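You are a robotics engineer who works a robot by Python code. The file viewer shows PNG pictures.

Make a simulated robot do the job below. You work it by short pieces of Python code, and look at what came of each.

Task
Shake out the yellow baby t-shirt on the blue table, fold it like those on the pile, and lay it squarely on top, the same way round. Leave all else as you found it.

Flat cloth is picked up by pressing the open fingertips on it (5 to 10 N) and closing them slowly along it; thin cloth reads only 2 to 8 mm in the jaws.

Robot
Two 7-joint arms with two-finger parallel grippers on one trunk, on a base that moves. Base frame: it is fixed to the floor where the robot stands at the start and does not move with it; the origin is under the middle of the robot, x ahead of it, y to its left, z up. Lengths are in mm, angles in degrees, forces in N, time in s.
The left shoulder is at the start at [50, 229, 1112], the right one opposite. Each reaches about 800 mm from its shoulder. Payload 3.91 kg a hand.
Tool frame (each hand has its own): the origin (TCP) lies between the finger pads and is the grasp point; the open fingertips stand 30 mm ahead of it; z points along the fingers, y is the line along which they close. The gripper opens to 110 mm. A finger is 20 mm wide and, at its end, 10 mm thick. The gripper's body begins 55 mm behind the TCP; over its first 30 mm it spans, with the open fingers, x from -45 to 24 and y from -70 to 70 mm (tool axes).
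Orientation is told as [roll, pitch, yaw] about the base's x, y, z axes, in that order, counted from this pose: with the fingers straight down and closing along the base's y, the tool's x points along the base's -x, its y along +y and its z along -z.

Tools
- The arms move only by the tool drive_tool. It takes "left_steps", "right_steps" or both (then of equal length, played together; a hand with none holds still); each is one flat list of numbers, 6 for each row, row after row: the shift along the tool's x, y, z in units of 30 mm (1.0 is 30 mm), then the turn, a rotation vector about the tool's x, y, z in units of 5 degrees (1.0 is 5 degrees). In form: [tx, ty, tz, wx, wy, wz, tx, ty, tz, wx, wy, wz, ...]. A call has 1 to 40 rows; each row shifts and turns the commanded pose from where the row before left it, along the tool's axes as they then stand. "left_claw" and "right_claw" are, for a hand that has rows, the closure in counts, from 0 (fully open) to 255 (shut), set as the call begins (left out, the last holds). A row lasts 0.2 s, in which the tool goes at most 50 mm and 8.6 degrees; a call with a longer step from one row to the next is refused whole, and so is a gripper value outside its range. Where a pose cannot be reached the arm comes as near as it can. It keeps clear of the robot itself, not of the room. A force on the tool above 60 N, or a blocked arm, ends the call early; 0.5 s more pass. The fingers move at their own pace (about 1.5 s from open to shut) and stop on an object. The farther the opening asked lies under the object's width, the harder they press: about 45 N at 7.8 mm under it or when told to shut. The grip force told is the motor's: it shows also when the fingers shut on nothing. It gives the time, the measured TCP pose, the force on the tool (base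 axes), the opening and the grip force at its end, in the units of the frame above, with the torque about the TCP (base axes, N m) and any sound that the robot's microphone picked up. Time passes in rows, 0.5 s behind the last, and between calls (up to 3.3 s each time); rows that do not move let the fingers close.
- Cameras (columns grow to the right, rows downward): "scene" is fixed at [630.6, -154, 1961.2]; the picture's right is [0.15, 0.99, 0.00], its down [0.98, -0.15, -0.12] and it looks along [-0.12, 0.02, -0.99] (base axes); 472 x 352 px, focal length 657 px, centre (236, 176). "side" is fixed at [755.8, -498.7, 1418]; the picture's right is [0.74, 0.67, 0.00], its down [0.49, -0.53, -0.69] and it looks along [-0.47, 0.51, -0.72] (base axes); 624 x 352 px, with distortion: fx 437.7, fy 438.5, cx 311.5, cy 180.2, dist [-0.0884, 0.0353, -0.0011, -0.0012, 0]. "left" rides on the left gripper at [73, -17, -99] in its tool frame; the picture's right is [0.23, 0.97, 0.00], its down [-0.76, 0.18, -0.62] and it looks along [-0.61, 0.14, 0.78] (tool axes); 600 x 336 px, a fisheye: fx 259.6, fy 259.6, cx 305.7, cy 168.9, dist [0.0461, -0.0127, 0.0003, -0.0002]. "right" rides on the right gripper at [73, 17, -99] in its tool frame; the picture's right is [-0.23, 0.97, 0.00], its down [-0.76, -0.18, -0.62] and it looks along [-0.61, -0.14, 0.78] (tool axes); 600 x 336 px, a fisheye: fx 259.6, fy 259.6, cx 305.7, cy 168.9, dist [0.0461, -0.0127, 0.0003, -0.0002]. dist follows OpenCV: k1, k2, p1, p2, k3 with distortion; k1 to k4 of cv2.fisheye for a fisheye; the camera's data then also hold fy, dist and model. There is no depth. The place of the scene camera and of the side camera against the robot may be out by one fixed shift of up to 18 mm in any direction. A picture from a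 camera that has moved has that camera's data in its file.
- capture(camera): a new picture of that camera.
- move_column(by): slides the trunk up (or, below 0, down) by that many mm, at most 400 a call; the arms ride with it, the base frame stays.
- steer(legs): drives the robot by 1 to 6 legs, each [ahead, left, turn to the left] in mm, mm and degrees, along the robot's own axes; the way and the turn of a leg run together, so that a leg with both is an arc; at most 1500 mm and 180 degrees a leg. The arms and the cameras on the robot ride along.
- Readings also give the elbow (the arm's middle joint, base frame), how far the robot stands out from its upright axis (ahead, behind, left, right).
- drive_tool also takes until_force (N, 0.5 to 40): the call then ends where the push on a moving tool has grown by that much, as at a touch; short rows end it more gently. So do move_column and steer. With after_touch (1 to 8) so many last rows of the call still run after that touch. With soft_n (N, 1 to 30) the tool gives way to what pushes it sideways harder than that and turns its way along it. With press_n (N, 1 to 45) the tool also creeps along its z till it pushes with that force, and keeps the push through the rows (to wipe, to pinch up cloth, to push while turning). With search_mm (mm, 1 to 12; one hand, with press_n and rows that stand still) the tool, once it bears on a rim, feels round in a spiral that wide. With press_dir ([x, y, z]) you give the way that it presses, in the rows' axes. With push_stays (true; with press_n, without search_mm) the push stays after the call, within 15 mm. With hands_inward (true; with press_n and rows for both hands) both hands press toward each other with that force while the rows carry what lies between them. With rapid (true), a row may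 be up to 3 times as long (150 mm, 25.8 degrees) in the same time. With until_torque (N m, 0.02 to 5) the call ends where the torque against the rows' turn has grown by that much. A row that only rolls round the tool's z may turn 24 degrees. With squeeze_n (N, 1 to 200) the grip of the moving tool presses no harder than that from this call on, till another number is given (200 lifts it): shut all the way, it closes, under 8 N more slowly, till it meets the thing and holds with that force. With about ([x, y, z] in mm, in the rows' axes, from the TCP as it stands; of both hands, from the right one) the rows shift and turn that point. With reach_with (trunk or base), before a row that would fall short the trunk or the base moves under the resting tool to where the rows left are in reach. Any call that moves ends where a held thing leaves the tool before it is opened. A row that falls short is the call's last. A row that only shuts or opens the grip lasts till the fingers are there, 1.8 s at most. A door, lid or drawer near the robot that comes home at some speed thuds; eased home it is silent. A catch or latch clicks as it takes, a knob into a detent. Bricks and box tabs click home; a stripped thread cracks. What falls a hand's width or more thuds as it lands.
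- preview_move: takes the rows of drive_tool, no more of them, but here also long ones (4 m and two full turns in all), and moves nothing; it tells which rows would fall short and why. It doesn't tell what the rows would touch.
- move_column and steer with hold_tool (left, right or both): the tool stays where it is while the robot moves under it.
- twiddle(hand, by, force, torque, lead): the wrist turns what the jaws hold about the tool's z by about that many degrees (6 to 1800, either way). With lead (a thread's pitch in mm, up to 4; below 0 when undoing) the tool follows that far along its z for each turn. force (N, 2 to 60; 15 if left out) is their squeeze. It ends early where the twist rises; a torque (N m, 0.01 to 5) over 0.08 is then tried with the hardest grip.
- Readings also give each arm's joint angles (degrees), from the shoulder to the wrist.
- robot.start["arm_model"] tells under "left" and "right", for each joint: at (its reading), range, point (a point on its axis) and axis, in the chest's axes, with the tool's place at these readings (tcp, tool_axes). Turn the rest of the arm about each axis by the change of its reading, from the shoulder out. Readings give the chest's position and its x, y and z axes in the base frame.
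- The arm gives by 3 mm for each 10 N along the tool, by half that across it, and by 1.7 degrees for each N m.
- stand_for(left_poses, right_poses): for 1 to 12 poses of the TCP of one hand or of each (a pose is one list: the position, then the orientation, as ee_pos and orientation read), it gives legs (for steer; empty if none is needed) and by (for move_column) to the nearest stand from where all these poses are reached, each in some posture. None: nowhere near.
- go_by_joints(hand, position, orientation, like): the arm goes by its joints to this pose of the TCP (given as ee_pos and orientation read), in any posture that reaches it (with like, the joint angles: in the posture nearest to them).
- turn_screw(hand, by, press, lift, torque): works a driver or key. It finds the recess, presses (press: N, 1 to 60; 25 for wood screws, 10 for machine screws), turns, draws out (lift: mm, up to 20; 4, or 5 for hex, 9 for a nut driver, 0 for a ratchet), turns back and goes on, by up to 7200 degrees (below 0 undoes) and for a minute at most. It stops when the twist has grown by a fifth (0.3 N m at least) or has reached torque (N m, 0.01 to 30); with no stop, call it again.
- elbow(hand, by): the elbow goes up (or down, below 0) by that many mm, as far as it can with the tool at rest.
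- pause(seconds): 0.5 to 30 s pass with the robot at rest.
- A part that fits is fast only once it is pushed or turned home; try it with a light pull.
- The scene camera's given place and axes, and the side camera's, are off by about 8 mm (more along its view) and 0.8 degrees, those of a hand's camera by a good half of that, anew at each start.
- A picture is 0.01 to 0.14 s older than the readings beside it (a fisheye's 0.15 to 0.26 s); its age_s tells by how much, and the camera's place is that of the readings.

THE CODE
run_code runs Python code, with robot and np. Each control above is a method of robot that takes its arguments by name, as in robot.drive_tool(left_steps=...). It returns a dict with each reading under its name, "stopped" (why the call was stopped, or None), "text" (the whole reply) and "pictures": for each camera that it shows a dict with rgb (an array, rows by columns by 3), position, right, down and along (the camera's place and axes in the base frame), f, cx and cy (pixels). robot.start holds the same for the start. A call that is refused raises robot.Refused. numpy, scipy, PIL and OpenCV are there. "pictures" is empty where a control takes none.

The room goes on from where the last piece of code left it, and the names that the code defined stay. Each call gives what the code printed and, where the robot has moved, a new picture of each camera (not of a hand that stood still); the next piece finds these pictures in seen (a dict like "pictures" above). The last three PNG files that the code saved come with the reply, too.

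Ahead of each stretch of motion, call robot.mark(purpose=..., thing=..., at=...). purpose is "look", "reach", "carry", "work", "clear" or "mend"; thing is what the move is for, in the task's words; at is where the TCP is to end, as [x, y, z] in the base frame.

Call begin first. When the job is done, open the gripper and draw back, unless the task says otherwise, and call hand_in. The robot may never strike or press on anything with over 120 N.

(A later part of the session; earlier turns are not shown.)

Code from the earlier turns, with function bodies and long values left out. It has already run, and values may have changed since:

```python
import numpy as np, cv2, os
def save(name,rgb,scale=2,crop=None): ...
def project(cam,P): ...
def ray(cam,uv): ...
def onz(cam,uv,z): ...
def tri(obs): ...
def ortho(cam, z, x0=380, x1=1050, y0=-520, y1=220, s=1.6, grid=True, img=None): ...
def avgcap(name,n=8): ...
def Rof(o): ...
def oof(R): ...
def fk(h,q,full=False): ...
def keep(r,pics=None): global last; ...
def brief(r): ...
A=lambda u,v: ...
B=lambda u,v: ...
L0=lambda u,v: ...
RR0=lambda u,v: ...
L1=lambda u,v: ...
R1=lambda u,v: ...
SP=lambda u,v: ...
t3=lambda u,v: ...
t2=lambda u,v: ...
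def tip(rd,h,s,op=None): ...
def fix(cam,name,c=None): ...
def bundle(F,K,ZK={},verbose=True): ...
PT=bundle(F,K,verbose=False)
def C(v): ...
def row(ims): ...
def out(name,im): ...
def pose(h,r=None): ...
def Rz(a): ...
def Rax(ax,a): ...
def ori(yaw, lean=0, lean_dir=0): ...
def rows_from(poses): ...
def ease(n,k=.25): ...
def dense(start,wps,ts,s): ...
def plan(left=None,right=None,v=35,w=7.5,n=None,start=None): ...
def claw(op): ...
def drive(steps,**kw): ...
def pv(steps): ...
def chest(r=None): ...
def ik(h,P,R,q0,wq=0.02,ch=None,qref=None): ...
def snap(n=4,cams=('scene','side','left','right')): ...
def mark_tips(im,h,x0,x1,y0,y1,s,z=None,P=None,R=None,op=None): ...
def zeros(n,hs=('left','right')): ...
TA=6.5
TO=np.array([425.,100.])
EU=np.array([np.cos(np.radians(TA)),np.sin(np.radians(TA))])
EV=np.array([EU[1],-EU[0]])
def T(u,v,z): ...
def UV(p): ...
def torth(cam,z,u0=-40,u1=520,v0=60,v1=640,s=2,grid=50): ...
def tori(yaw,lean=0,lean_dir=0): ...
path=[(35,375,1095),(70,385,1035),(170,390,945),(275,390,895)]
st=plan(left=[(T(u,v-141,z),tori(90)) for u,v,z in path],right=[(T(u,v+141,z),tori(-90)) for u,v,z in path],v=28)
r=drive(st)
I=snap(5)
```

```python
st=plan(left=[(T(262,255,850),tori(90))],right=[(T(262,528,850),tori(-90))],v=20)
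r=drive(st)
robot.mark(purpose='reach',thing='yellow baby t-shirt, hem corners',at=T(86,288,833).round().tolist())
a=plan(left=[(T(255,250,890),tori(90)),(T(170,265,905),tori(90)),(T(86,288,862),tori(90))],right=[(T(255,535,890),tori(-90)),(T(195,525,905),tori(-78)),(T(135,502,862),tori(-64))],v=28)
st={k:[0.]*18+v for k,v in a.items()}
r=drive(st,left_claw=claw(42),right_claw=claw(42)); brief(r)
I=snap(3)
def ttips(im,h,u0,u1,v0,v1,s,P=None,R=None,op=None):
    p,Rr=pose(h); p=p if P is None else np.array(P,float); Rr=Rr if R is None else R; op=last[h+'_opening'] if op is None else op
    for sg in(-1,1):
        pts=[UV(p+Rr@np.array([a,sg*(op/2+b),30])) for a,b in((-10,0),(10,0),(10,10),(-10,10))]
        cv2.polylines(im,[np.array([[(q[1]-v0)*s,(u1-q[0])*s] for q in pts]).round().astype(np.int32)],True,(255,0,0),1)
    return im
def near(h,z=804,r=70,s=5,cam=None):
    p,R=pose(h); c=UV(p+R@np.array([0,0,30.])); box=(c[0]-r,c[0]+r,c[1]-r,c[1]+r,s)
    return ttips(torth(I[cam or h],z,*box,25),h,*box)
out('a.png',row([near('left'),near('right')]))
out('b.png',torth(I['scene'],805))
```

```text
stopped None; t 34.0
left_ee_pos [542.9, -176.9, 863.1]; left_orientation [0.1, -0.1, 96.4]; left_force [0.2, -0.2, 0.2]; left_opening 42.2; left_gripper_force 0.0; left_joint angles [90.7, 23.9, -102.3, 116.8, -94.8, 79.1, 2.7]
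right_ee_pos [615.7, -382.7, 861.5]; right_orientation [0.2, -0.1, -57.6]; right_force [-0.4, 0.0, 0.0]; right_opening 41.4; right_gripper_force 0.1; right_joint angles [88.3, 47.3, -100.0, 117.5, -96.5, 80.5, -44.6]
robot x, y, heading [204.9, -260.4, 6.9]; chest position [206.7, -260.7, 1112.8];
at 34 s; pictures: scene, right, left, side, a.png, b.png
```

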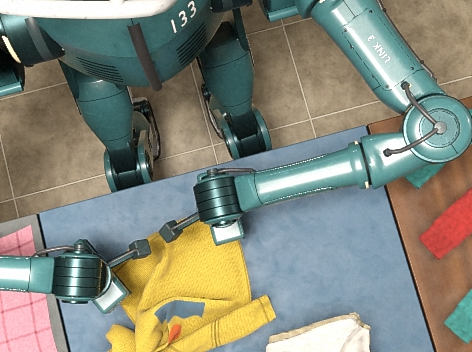

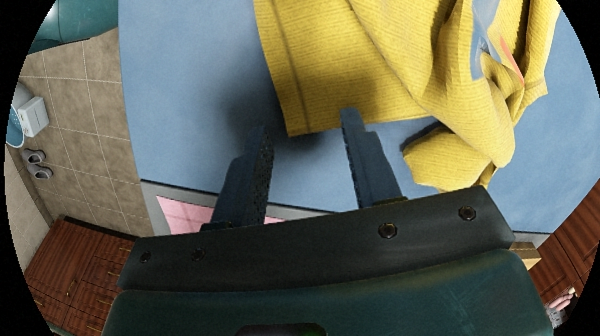

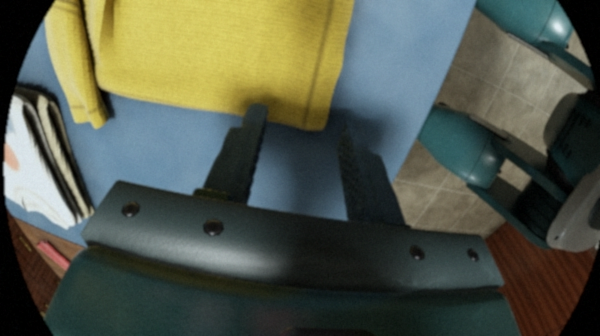

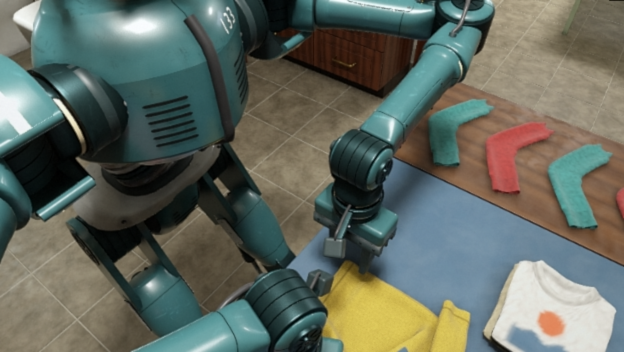

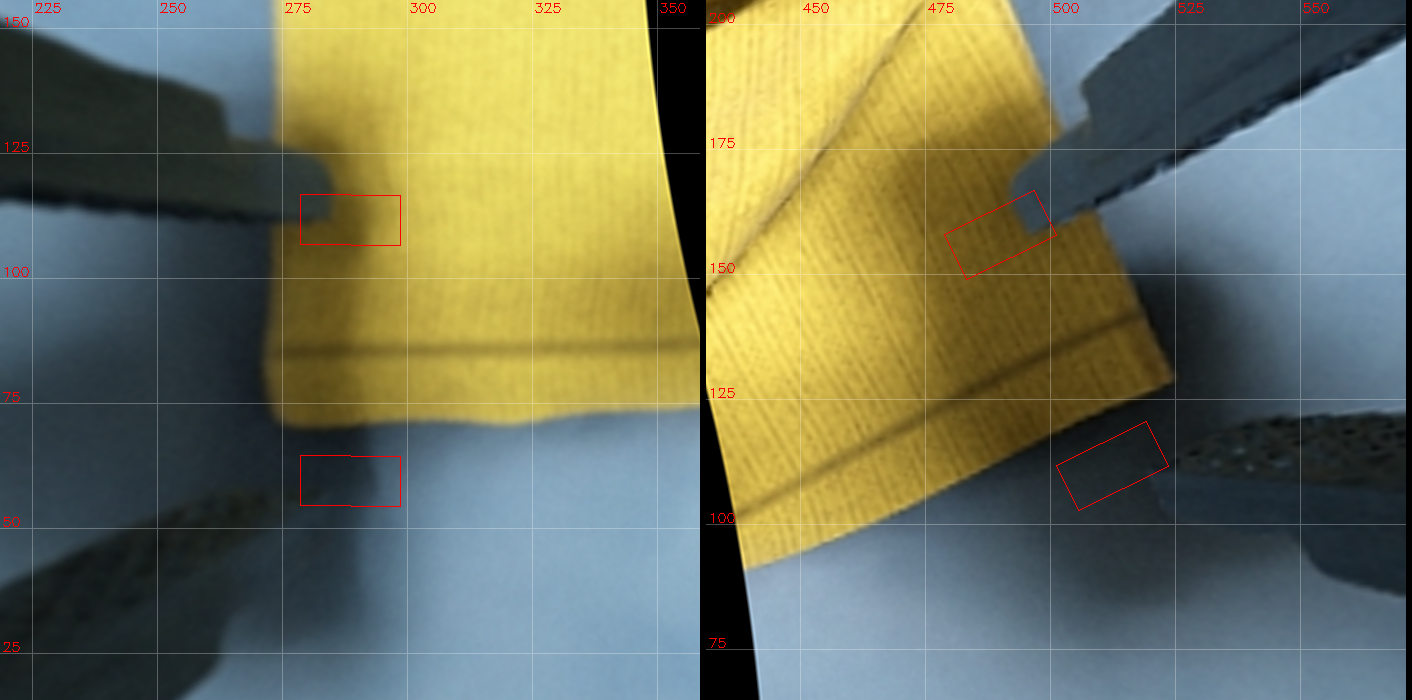

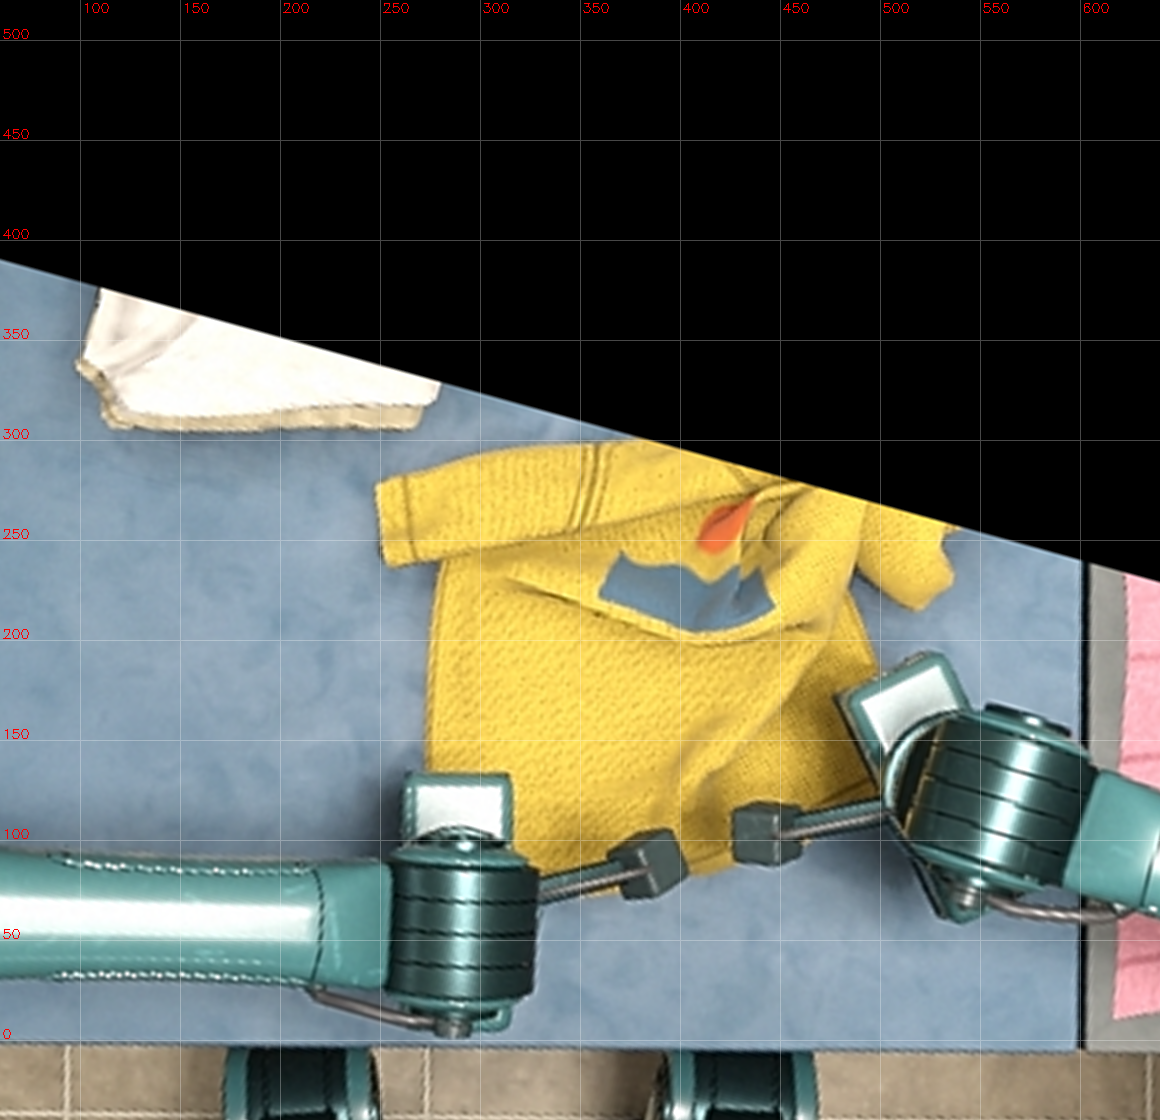

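```python
def down(hs,dz,n=3,extra=None):
    W={}
    for h in hs:
        p,R=pose(h); q=p+np.array([0,0,-dz]); 
        if extra and h in extra: q=q+np.r_[extra[h][0]*EU+extra[h][1]*EV,0]
        W[h]=[(q,R)]
    return plan(**W,n=n)
st=plan(left=[(T(88,287,837),tori(90))],right=[(T(137,502,837),tori(-64))],v=12)
r=drive(st)
r=drive(zeros(5),press_n=7); brief(r)
r=drive(zeros(5),press_n=7,left_claw=255,right_claw=255); brief(r)
I=snap(2,('left','right'))
def handpics(name='a.png'): out(name,np.vstack([cv2.resize(I[h]['rgb'][:220,100:500],None,fx=3,fy=3,interpolation=cv2.INTER_CUBIC) for h in('left','right')]))
handpics()
```

```text
stopped None; t 36.2
left_ee_pos [545.0, -175.3, 832.2]; left_orientation [-0.2, -0.1, 96.5]; left_force [-0.2, 0.7, 7.2]; left_opening 42.2; left_gripper_force 0.0; left_joint angles [87.4, 23.5, -105.0, 115.0, -99.2, 76.7, 2.4]
right_ee_pos [617.8, -382.9, 830.4]; right_orientation [0.6, -0.1, -57.6]; right_force [-1.5, -1.4, 8.5]; right_opening 41.4; right_gripper_force 0.1; right_joint angles [84.7, 46.5, -101.8, 115.6, -100.7, 77.2, -44.8]
robot x, y, heading [204.9, -260.4, 6.9]; chest position [205.9, -260.8, 1112.9]; 
stopped None; t 42.2
left_ee_pos [546.0, -175.6, 832.5]; left_orientation [-0.1, 0.3, 96.6]; left_force [0.9, 0.1, 6.7]; left_opening 4.1; left_gripper_force 14.4; left_joint angles [87.3, 23.8, -104.8, 115.0, -99.1, 76.4, 2.3]
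right_ee_pos [618.3, -383.1, 830.8]; right_orientation [0.5, 0.0, -57.6]; right_force [0.5, 0.2, 6.0]; right_opening 3.3; right_gripper_force 44.3; right_joint angles [84.6, 46.6, -101.5, 115.5, -100.4, 77.4, -45.1]
robot x, y, heading [204.9, -260.4, 6.9]; chest position [206.4, -260.7, 1112.7];
at 42 s; pictures: scene, right, left, side, a.png
```

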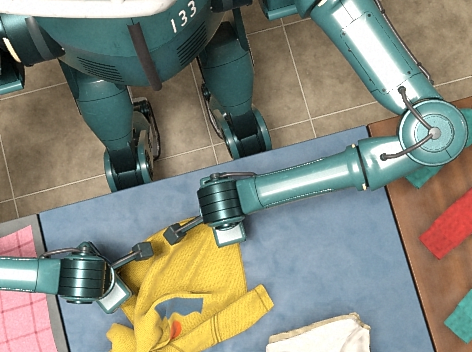

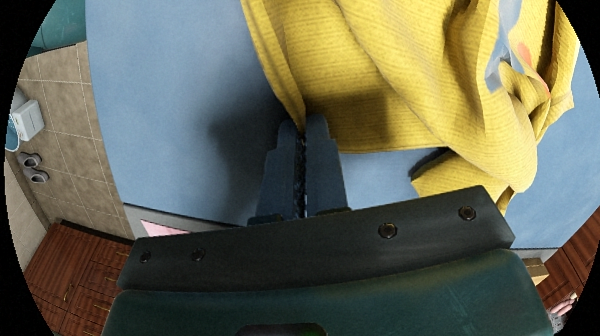

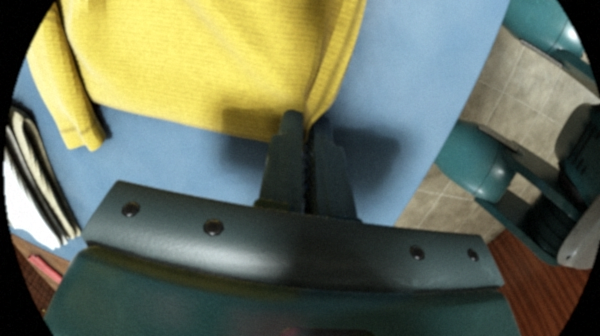

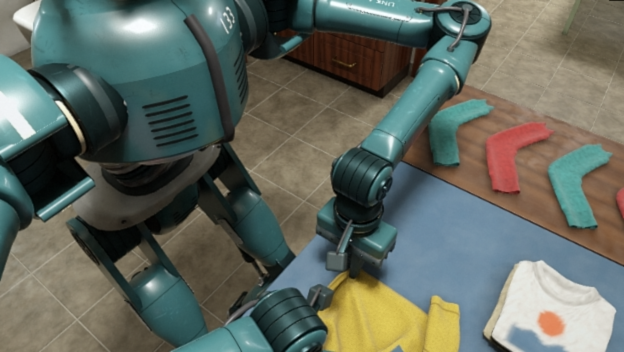

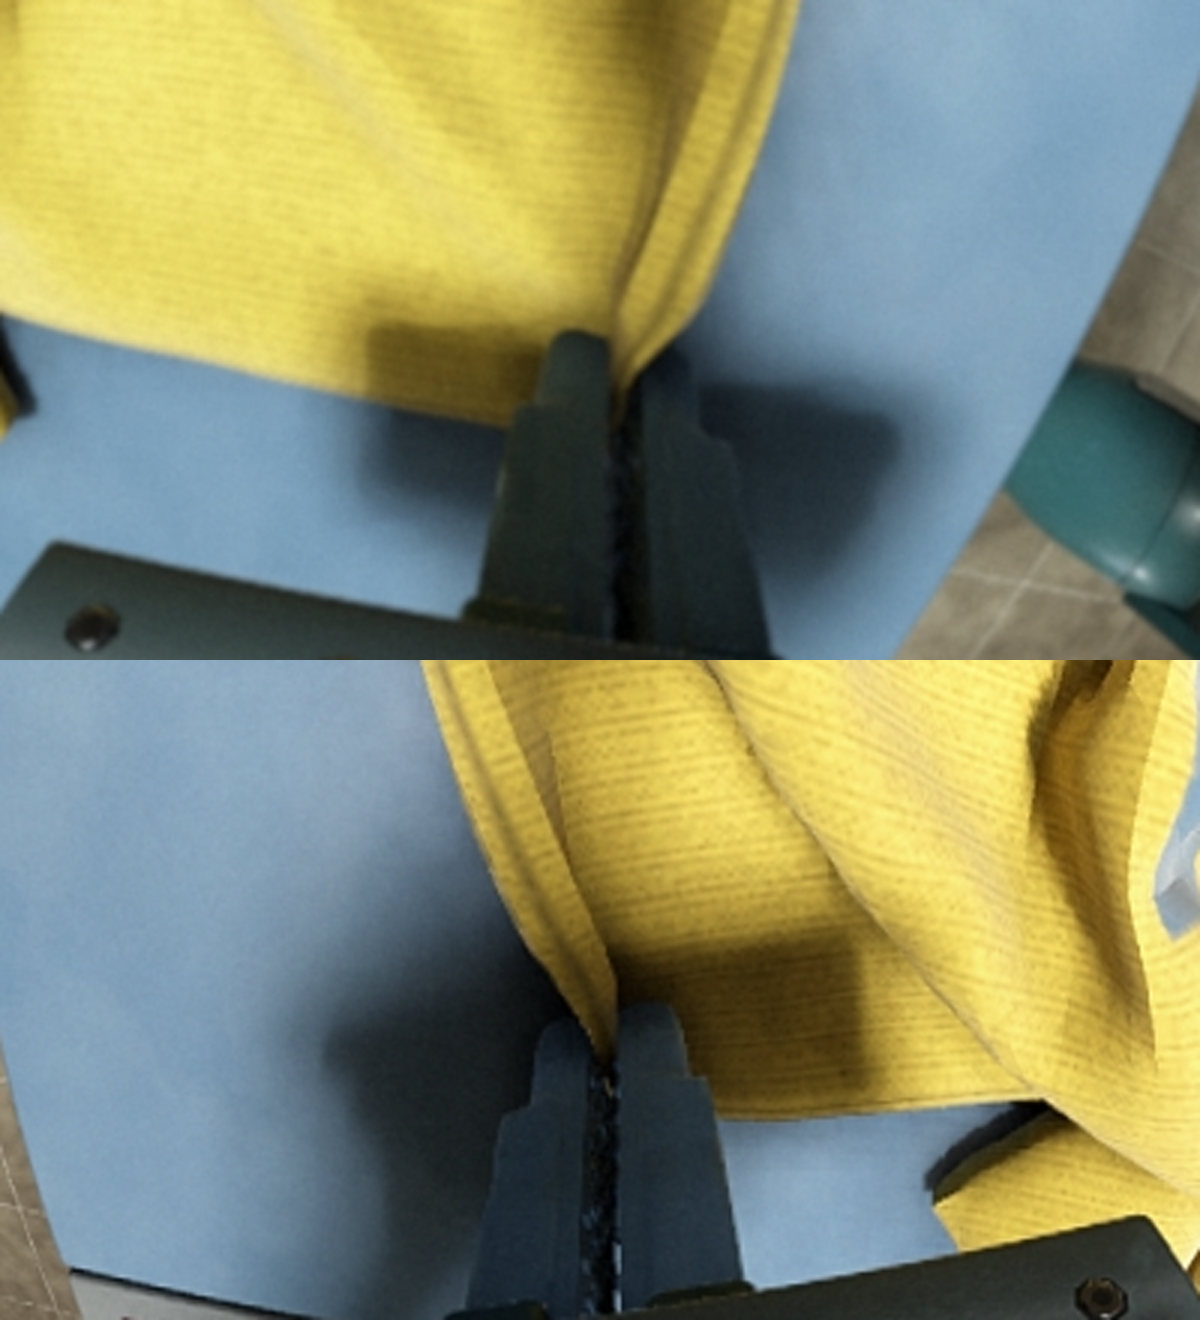

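```python
print('table legs',UV(onz(C('r0'),(684/2.5,130/2.5),0)),UV(onz(C('r0'),(660/2.5,140/2.5),0)),UV(onz(C('r0'),(995/2.5,45/2.5),0)))
print('knees',[UV(tri([(I_,a),(J_,b)])[0]) for I_,J_,a,b in [(C('sc'),C('sd'),(648/3,200/3),(590/2.5,632/2.5))]])
robot.mark(purpose='work',thing='yellow baby t-shirt: lift and shake out',at=T(130,275,1230).round().tolist())
st=plan(left=[(T(95,286,900),tori(90)),(T(125,280,1050),tori(90,8,180)),(T(130,276,1225),tori(90,25,180))],right=[(T(135,508,900),tori(-72)),(T(135,507,1050),tori(-86,8,180)),(T(130,505,1225),tori(-90,25,180))],v=32)
pv(st)
r=drive(st,left_claw=255,right_claw=255); brief(r)
I=snap(3)
save('b.png',I['side']['rgb'],2.5)
```

```text
table legs [ 22.  576.5   0. ] [ 23.1 622.2   0. ] [39.8 24.4  0. ]
knees [array([-283.7,  217.7,  460.3])]
15 rows: every row is in reach
stopped None; t 45.7
left_ee_pos [585.8, -160.3, 1221.8]; left_orientation [-24.8, -0.4, 96.4]; left_force [-0.1, -0.2, 0.4]; left_opening 3.7; left_gripper_force 14.3; left_joint angles [130.1, 24.0, -81.2, 100.4, -73.2, 102.0, -11.4]
right_ee_pos [614.1, -386.9, 1221.6]; right_orientation [24.2, -0.2, -83.4]; right_force [-0.4, -0.1, -0.4]; right_opening 3.3; right_gripper_force 44.8; right_joint angles [132.5, 44.6, -84.1, 108.5, -71.4, 103.6, -23.0]
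robot x, y, heading [204.9, -260.4, 6.9]; chest position [206.8, -260.8, 1112.2];
at 50 s; pictures: scene, right, left, side, b.png
```

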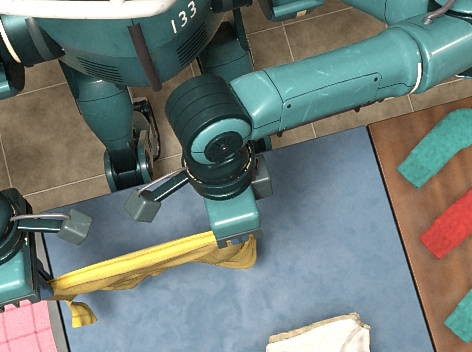

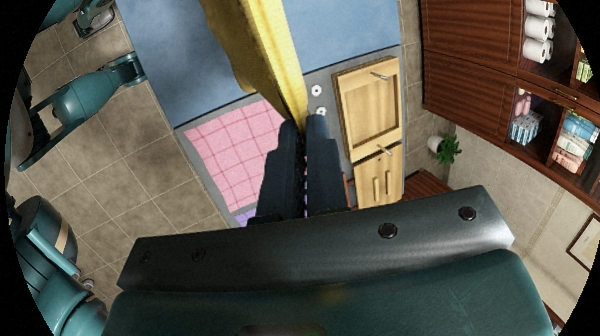

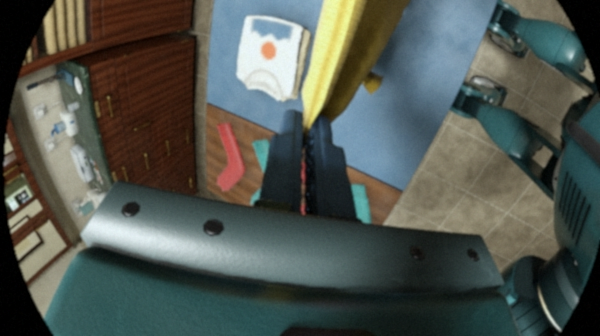

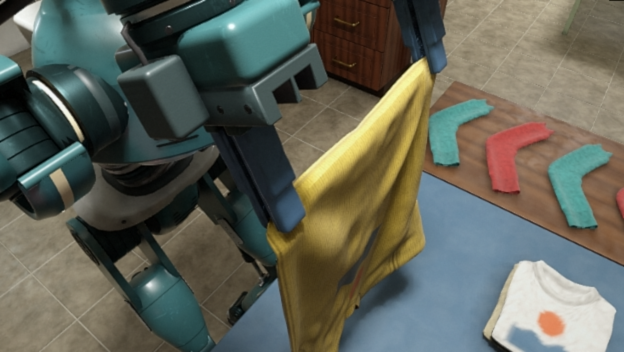

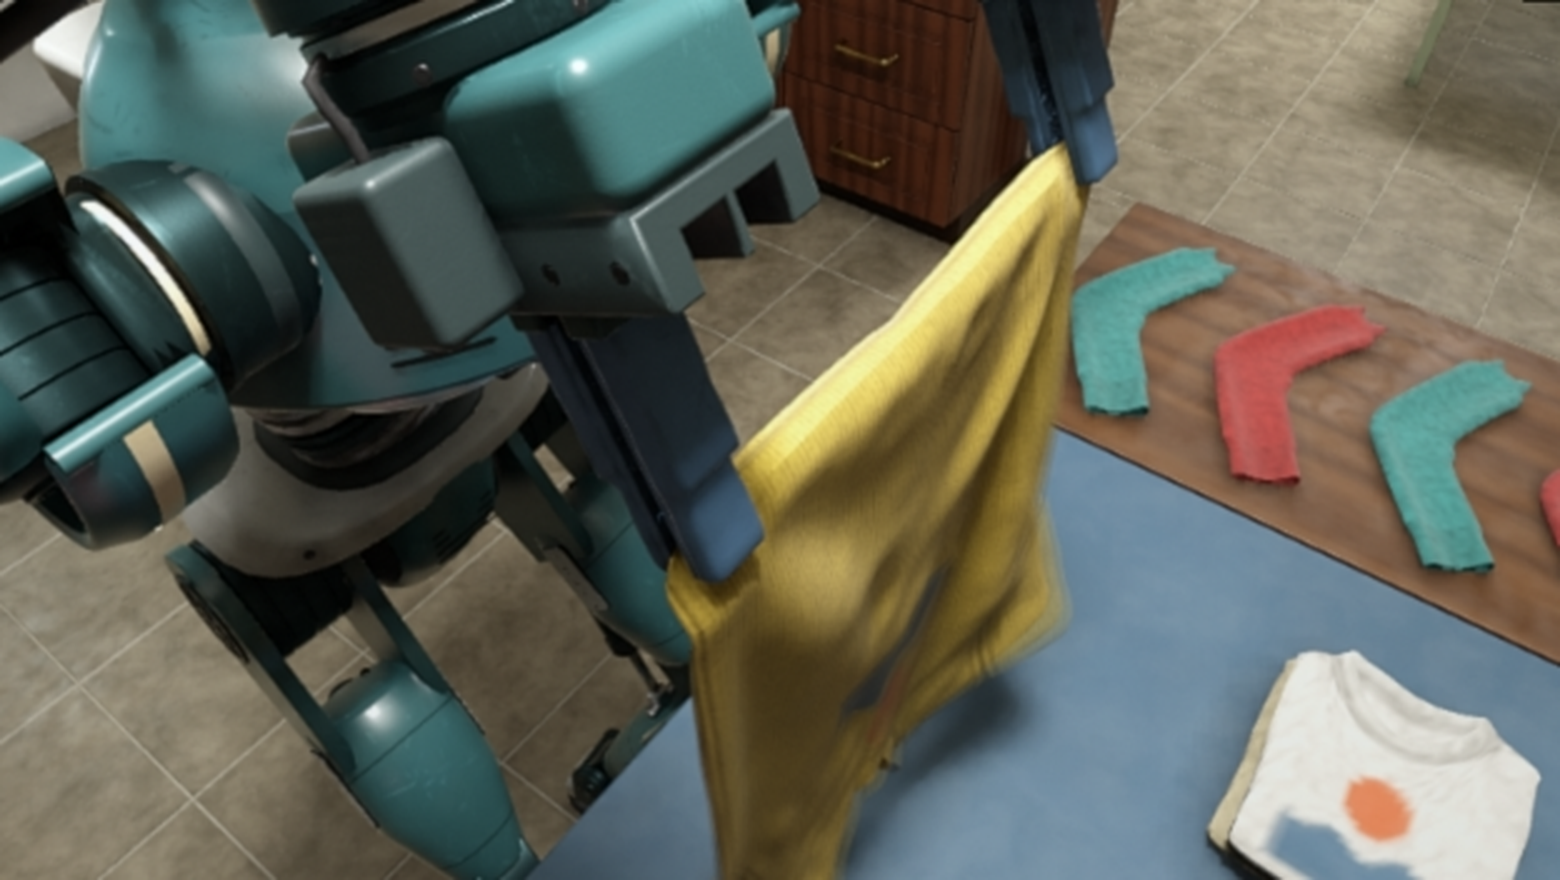

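```python
def shake_rows(seq):
    o={}
    for h in('left','right'):
        p,R=pose(h); ps=[(p,R)]+[(p+np.r_[du*EU,dz],R) for du,dz in seq]
        o[h+'_steps']=[float(x) for x in rows_from(ps).ravel()]
    return o
seq=[(45,80),(45,80),(-25,0),(-25,0)]*2+[(45,80),(45,80),(0,0),(0,0)]
st=shake_rows(seq); pv(st)
r=drive(st,rapid=True); brief(r)
I=snap(1)
save('a.png',I['scene']['rgb'],5,(30,200,320,345))
save('b.png',I['side']['rgb'],4,(240,40,470,352))
handpics('c.png')
```

```text
12 rows: every row is in reach
stopped None; t 54.6
left_ee_pos [585.6, -160.7, 1221.6]; left_orientation [-24.8, -0.3, 96.5]; left_force [-0.2, -0.3, 0.3]; left_opening 3.7; left_gripper_force 14.3; left_joint angles [135.9, 24.4, -88.1, 100.5, -69.0, 96.8, -13.0]
right_ee_pos [614.3, -386.9, 1221.2]; right_orientation [24.6, 0.1, -83.4]; right_force [-0.6, -0.2, 0.1]; right_opening 3.3; right_gripper_force 44.9; right_joint angles [138.8, 45.1, -91.9, 108.9, -68.8, 98.8, -24.5]
robot x, y, heading [204.9, -260.4, 6.9]; chest position [206.8, -260.7, 1112.1];
at 56 s; pictures: scene, side, a.png, b.png, c.png
```

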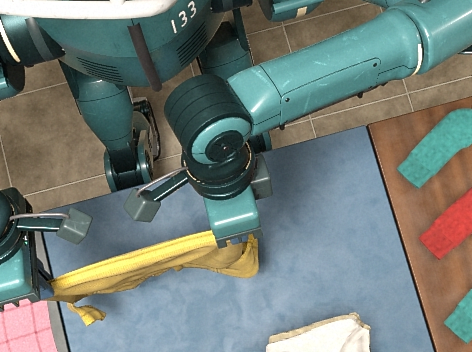

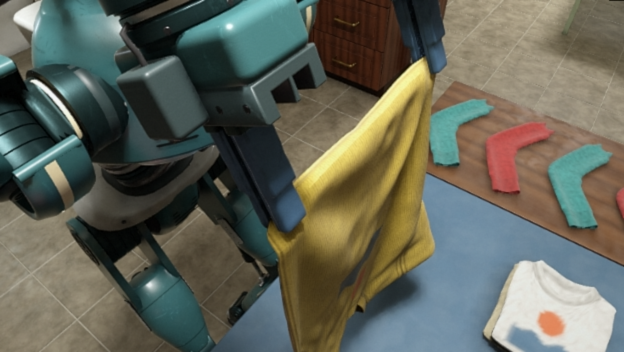

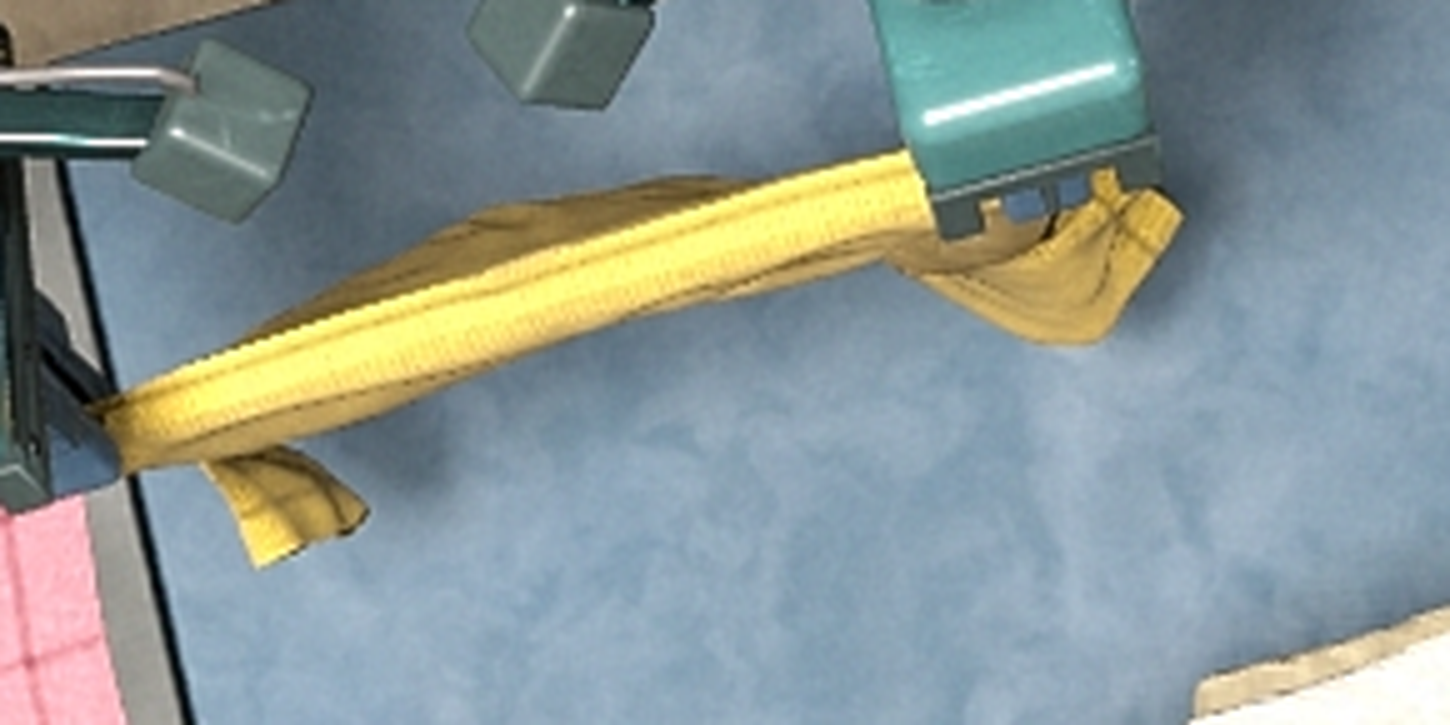

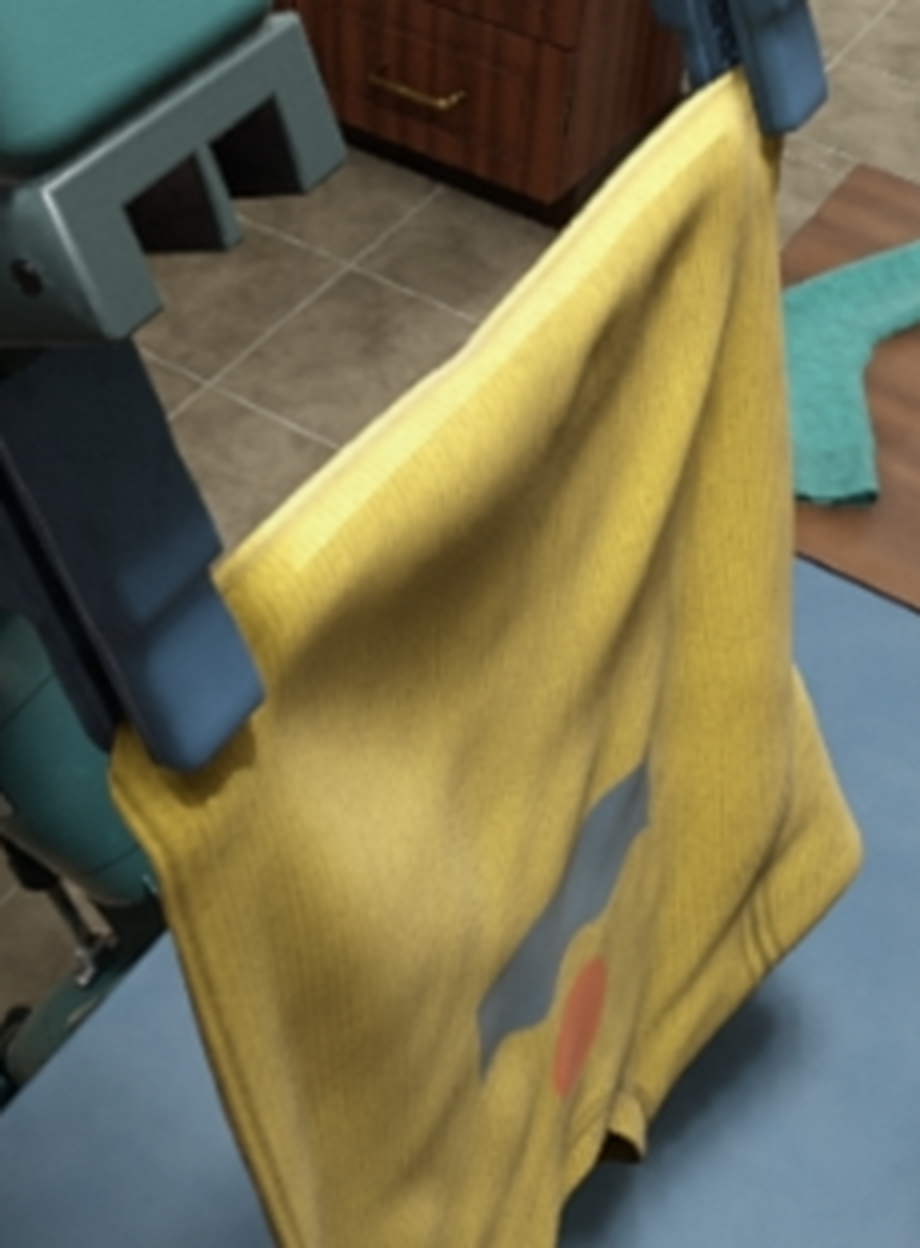

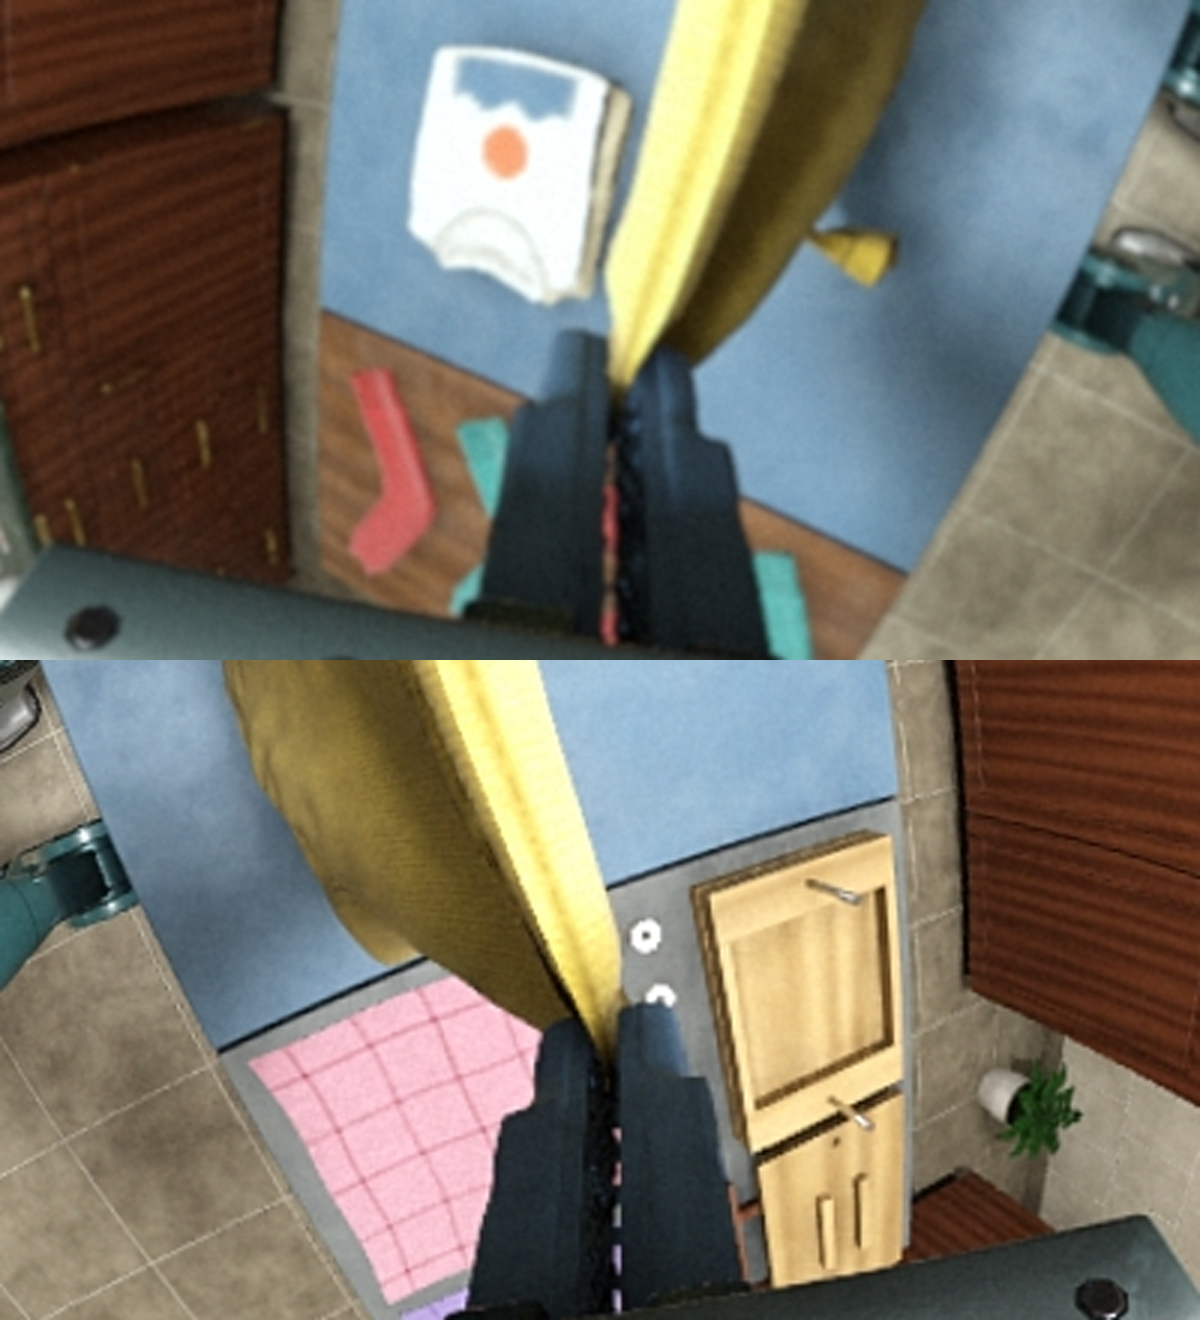

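```python
I=snap(1); I=snap(1); print(robot.capture(camera='scene')['text'])
save('a.png',I['scene']['rgb'],5,(30,200,320,345))
save('b.png',I['side']['rgb'],4,(240,40,470,352))
handpics('c.png')
```

```text
taken
at 62 s; pictures: a.png, b.png, c.png
```

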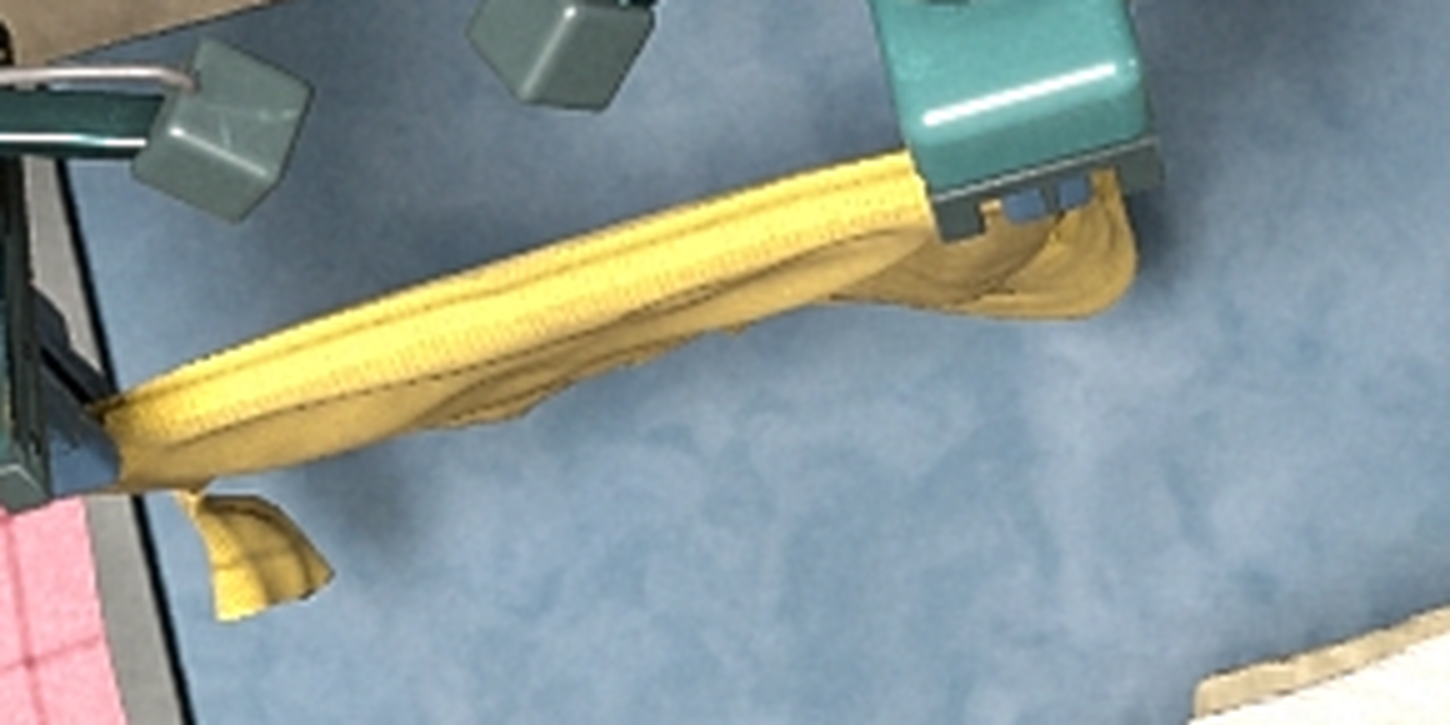

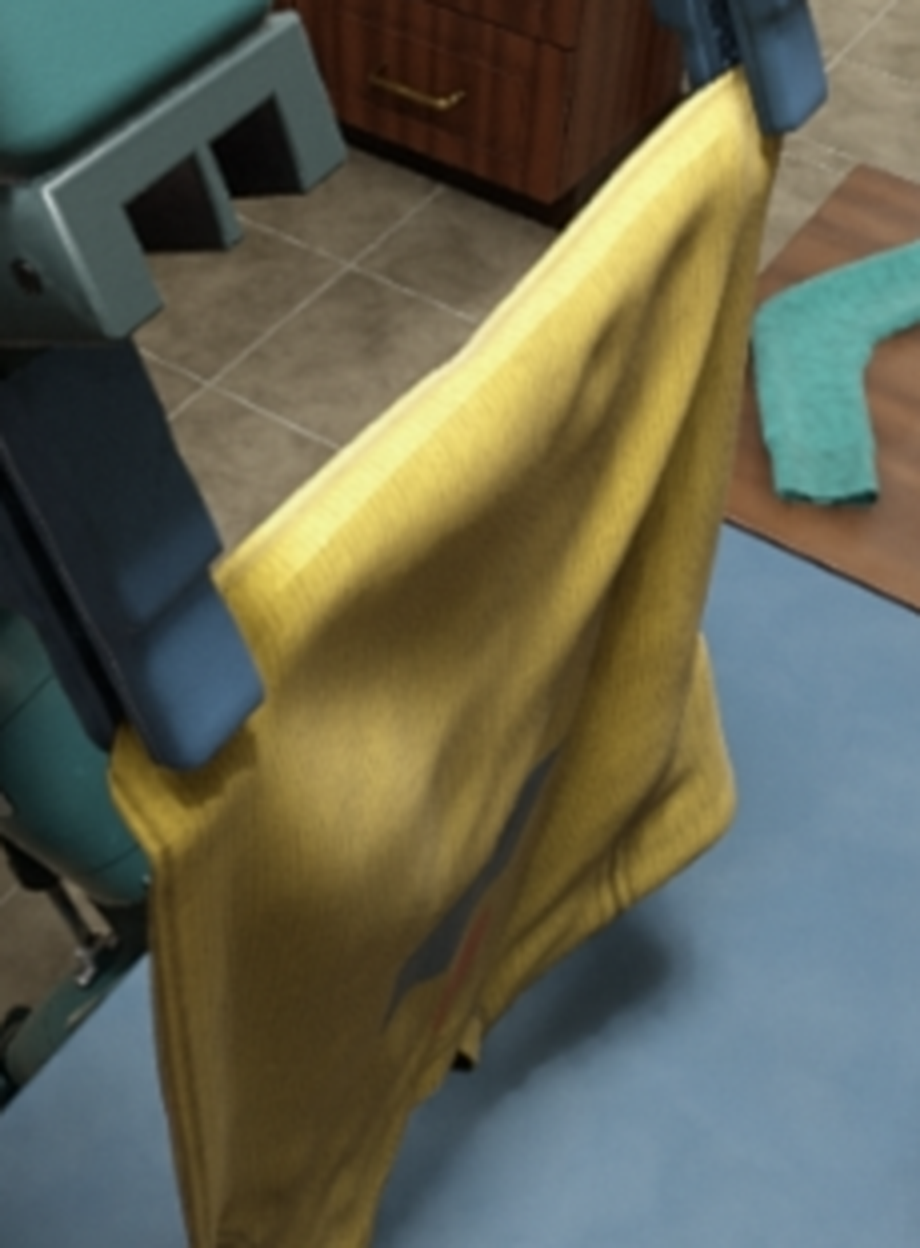

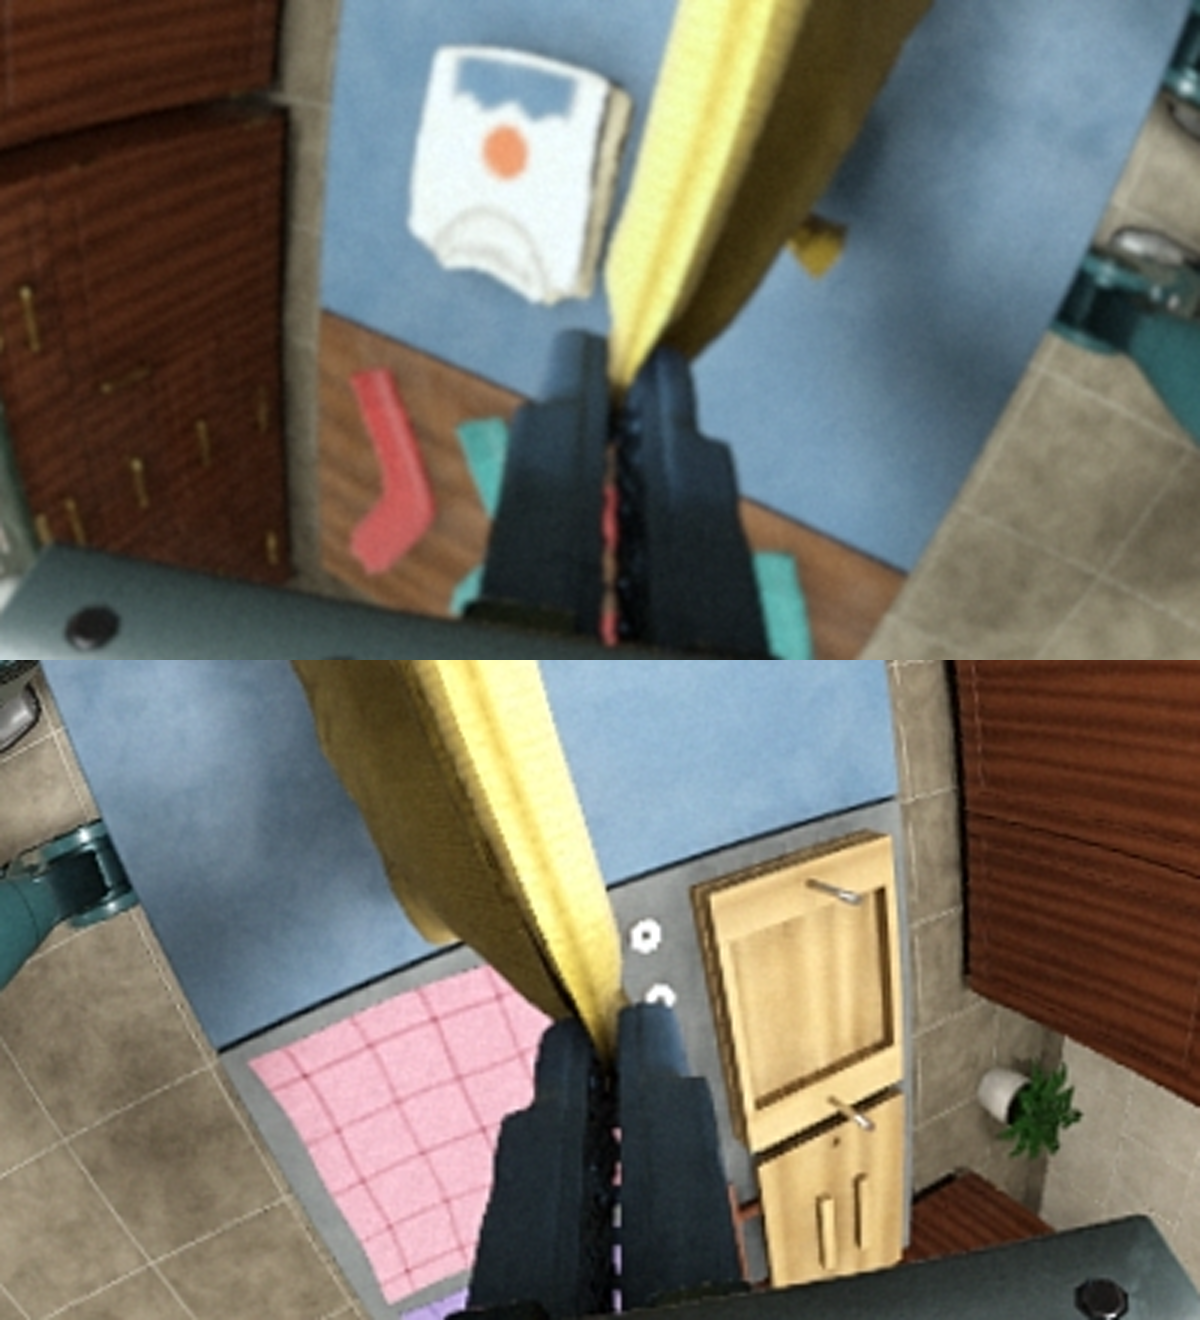

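```python
def tipp(u,v,z,R): return (T(u,v,z)-30*R[:,2],R)
def pair(u,v,z,ang,half,lean,yl=90,yr=-90):
    a=np.radians(ang); n=np.array([np.sin(a),np.cos(a)])  # toward the right hand, in (u,v)
    Rl=tori(yl+ang,lean,180+ang); Rr=tori(yr+ang,lean,180+ang)
    return tipp(u-half*n[0],v-half*n[1],z,Rl),tipp(u+half*n[0],v+half*n[1],z,Rr)
w=ray(I['side'],(357,307)); p=I['side']['position']
t=(140-UV(p)[0])/(w[:2]@EU); print('collar',UV(p+w*t))
path=[(60,420,1160,0,114.5,22),(12,432,1118,0,114.5,15)]
ps=[pair(*x) for x in path]
st1=plan(left=[a for a,b in ps],right=[b for a,b in ps],v=18)
e={h:plan.D[h][-1] for h in('left','right')}
path=[(45,420,1078,-1,114.5,13),(115,368,1015,-4,114.5,12),(200,385,935,-9,114.5,12),(285,428,850,-12,114.5,12),(318,441,812,-12,114.5,12)]
ps=[pair(*x) for x in path]
st2=plan(left=[a for a,b in ps],right=[b for a,b in ps],v=26,start=e)
st={k:st1[k]+st2[k] for k in st1}; pv(st)
```

```text
collar [140.  359.9 856.4]
33 rows: left hand would fall short: row 8, 9, 10, 11 (row 8: the arm would meet the robot's body; short by 6.0 mm and 1.0 degrees; another posture of the arm reaches the last pose; with reach_with the robot looks for a place from which the rows are in reach)
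at 62 s; pictures: scene, side
```

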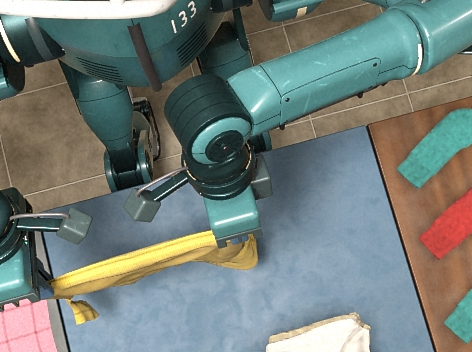

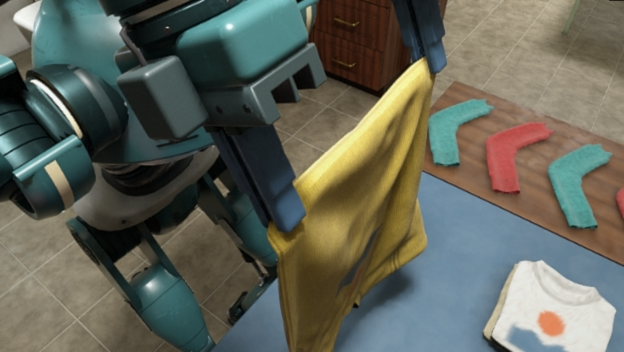

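```python
def laydown(l0,u0):
    path=[(75,415,1170,0,114.5,17),(u0,430,1135,0,114.5,l0)]
    ps=[pair(*x) for x in path]
    st1=plan(left=[a for a,b in ps],right=[b for a,b in ps],v=17)
    e={h:plan.D[h][-1] for h in('left','right')}
    path=[(u0+30,420,1095,-1,114.5,l0),(125,368,1030,-4,114.5,l0+2),(205,385,945,-9,114.5,12),(288,428,855,-12,114.5,12),(322,442,812,-12,114.5,12)]
    ps=[pair(*x) for x in path]
    st2=plan(left=[a for a,b in ps],right=[b for a,b in ps],v=26,start=e)
    return {k:st1[k]+st2[k] for k in st1}
st=laydown(8,22)
p=robot.preview_move(**st); print(p['text'])
if 'every row' in p['text']:
    robot.mark(purpose='work',thing='yellow baby t-shirt: lay it flat, face down',at=T(340,330,842).round().tolist())
    r=drive(st); brief(r)
    I=snap(3); out('a.png',torth(I['scene'],804,-40,420,140,660,2.4))
```

```text
every row is in reach
stopped None; t 69.0
left_ee_pos [799.7, -188.6, 841.2]; left_orientation [-12.1, 0.2, 84.5]; left_force [0.1, -0.1, 0.4]; left_opening 3.7; left_gripper_force 14.5; left_joint angles [88.7, 2.5, -107.0, 54.5, -88.9, 66.0, -48.7]
right_ee_pos [777.5, -417.1, 841.7]; right_orientation [11.9, -0.2, -95.3]; right_force [-0.5, 0.1, 0.0]; right_opening 3.3; right_gripper_force 44.9; right_joint angles [96.9, 38.3, -115.9, 87.7, -94.8, 63.2, -26.1]
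robot x, y, heading [204.9, -260.4, 6.9]; chest position [206.8, -260.7, 1112.1];
at 69 s; pictures: scene, right, left, side, a.png
```

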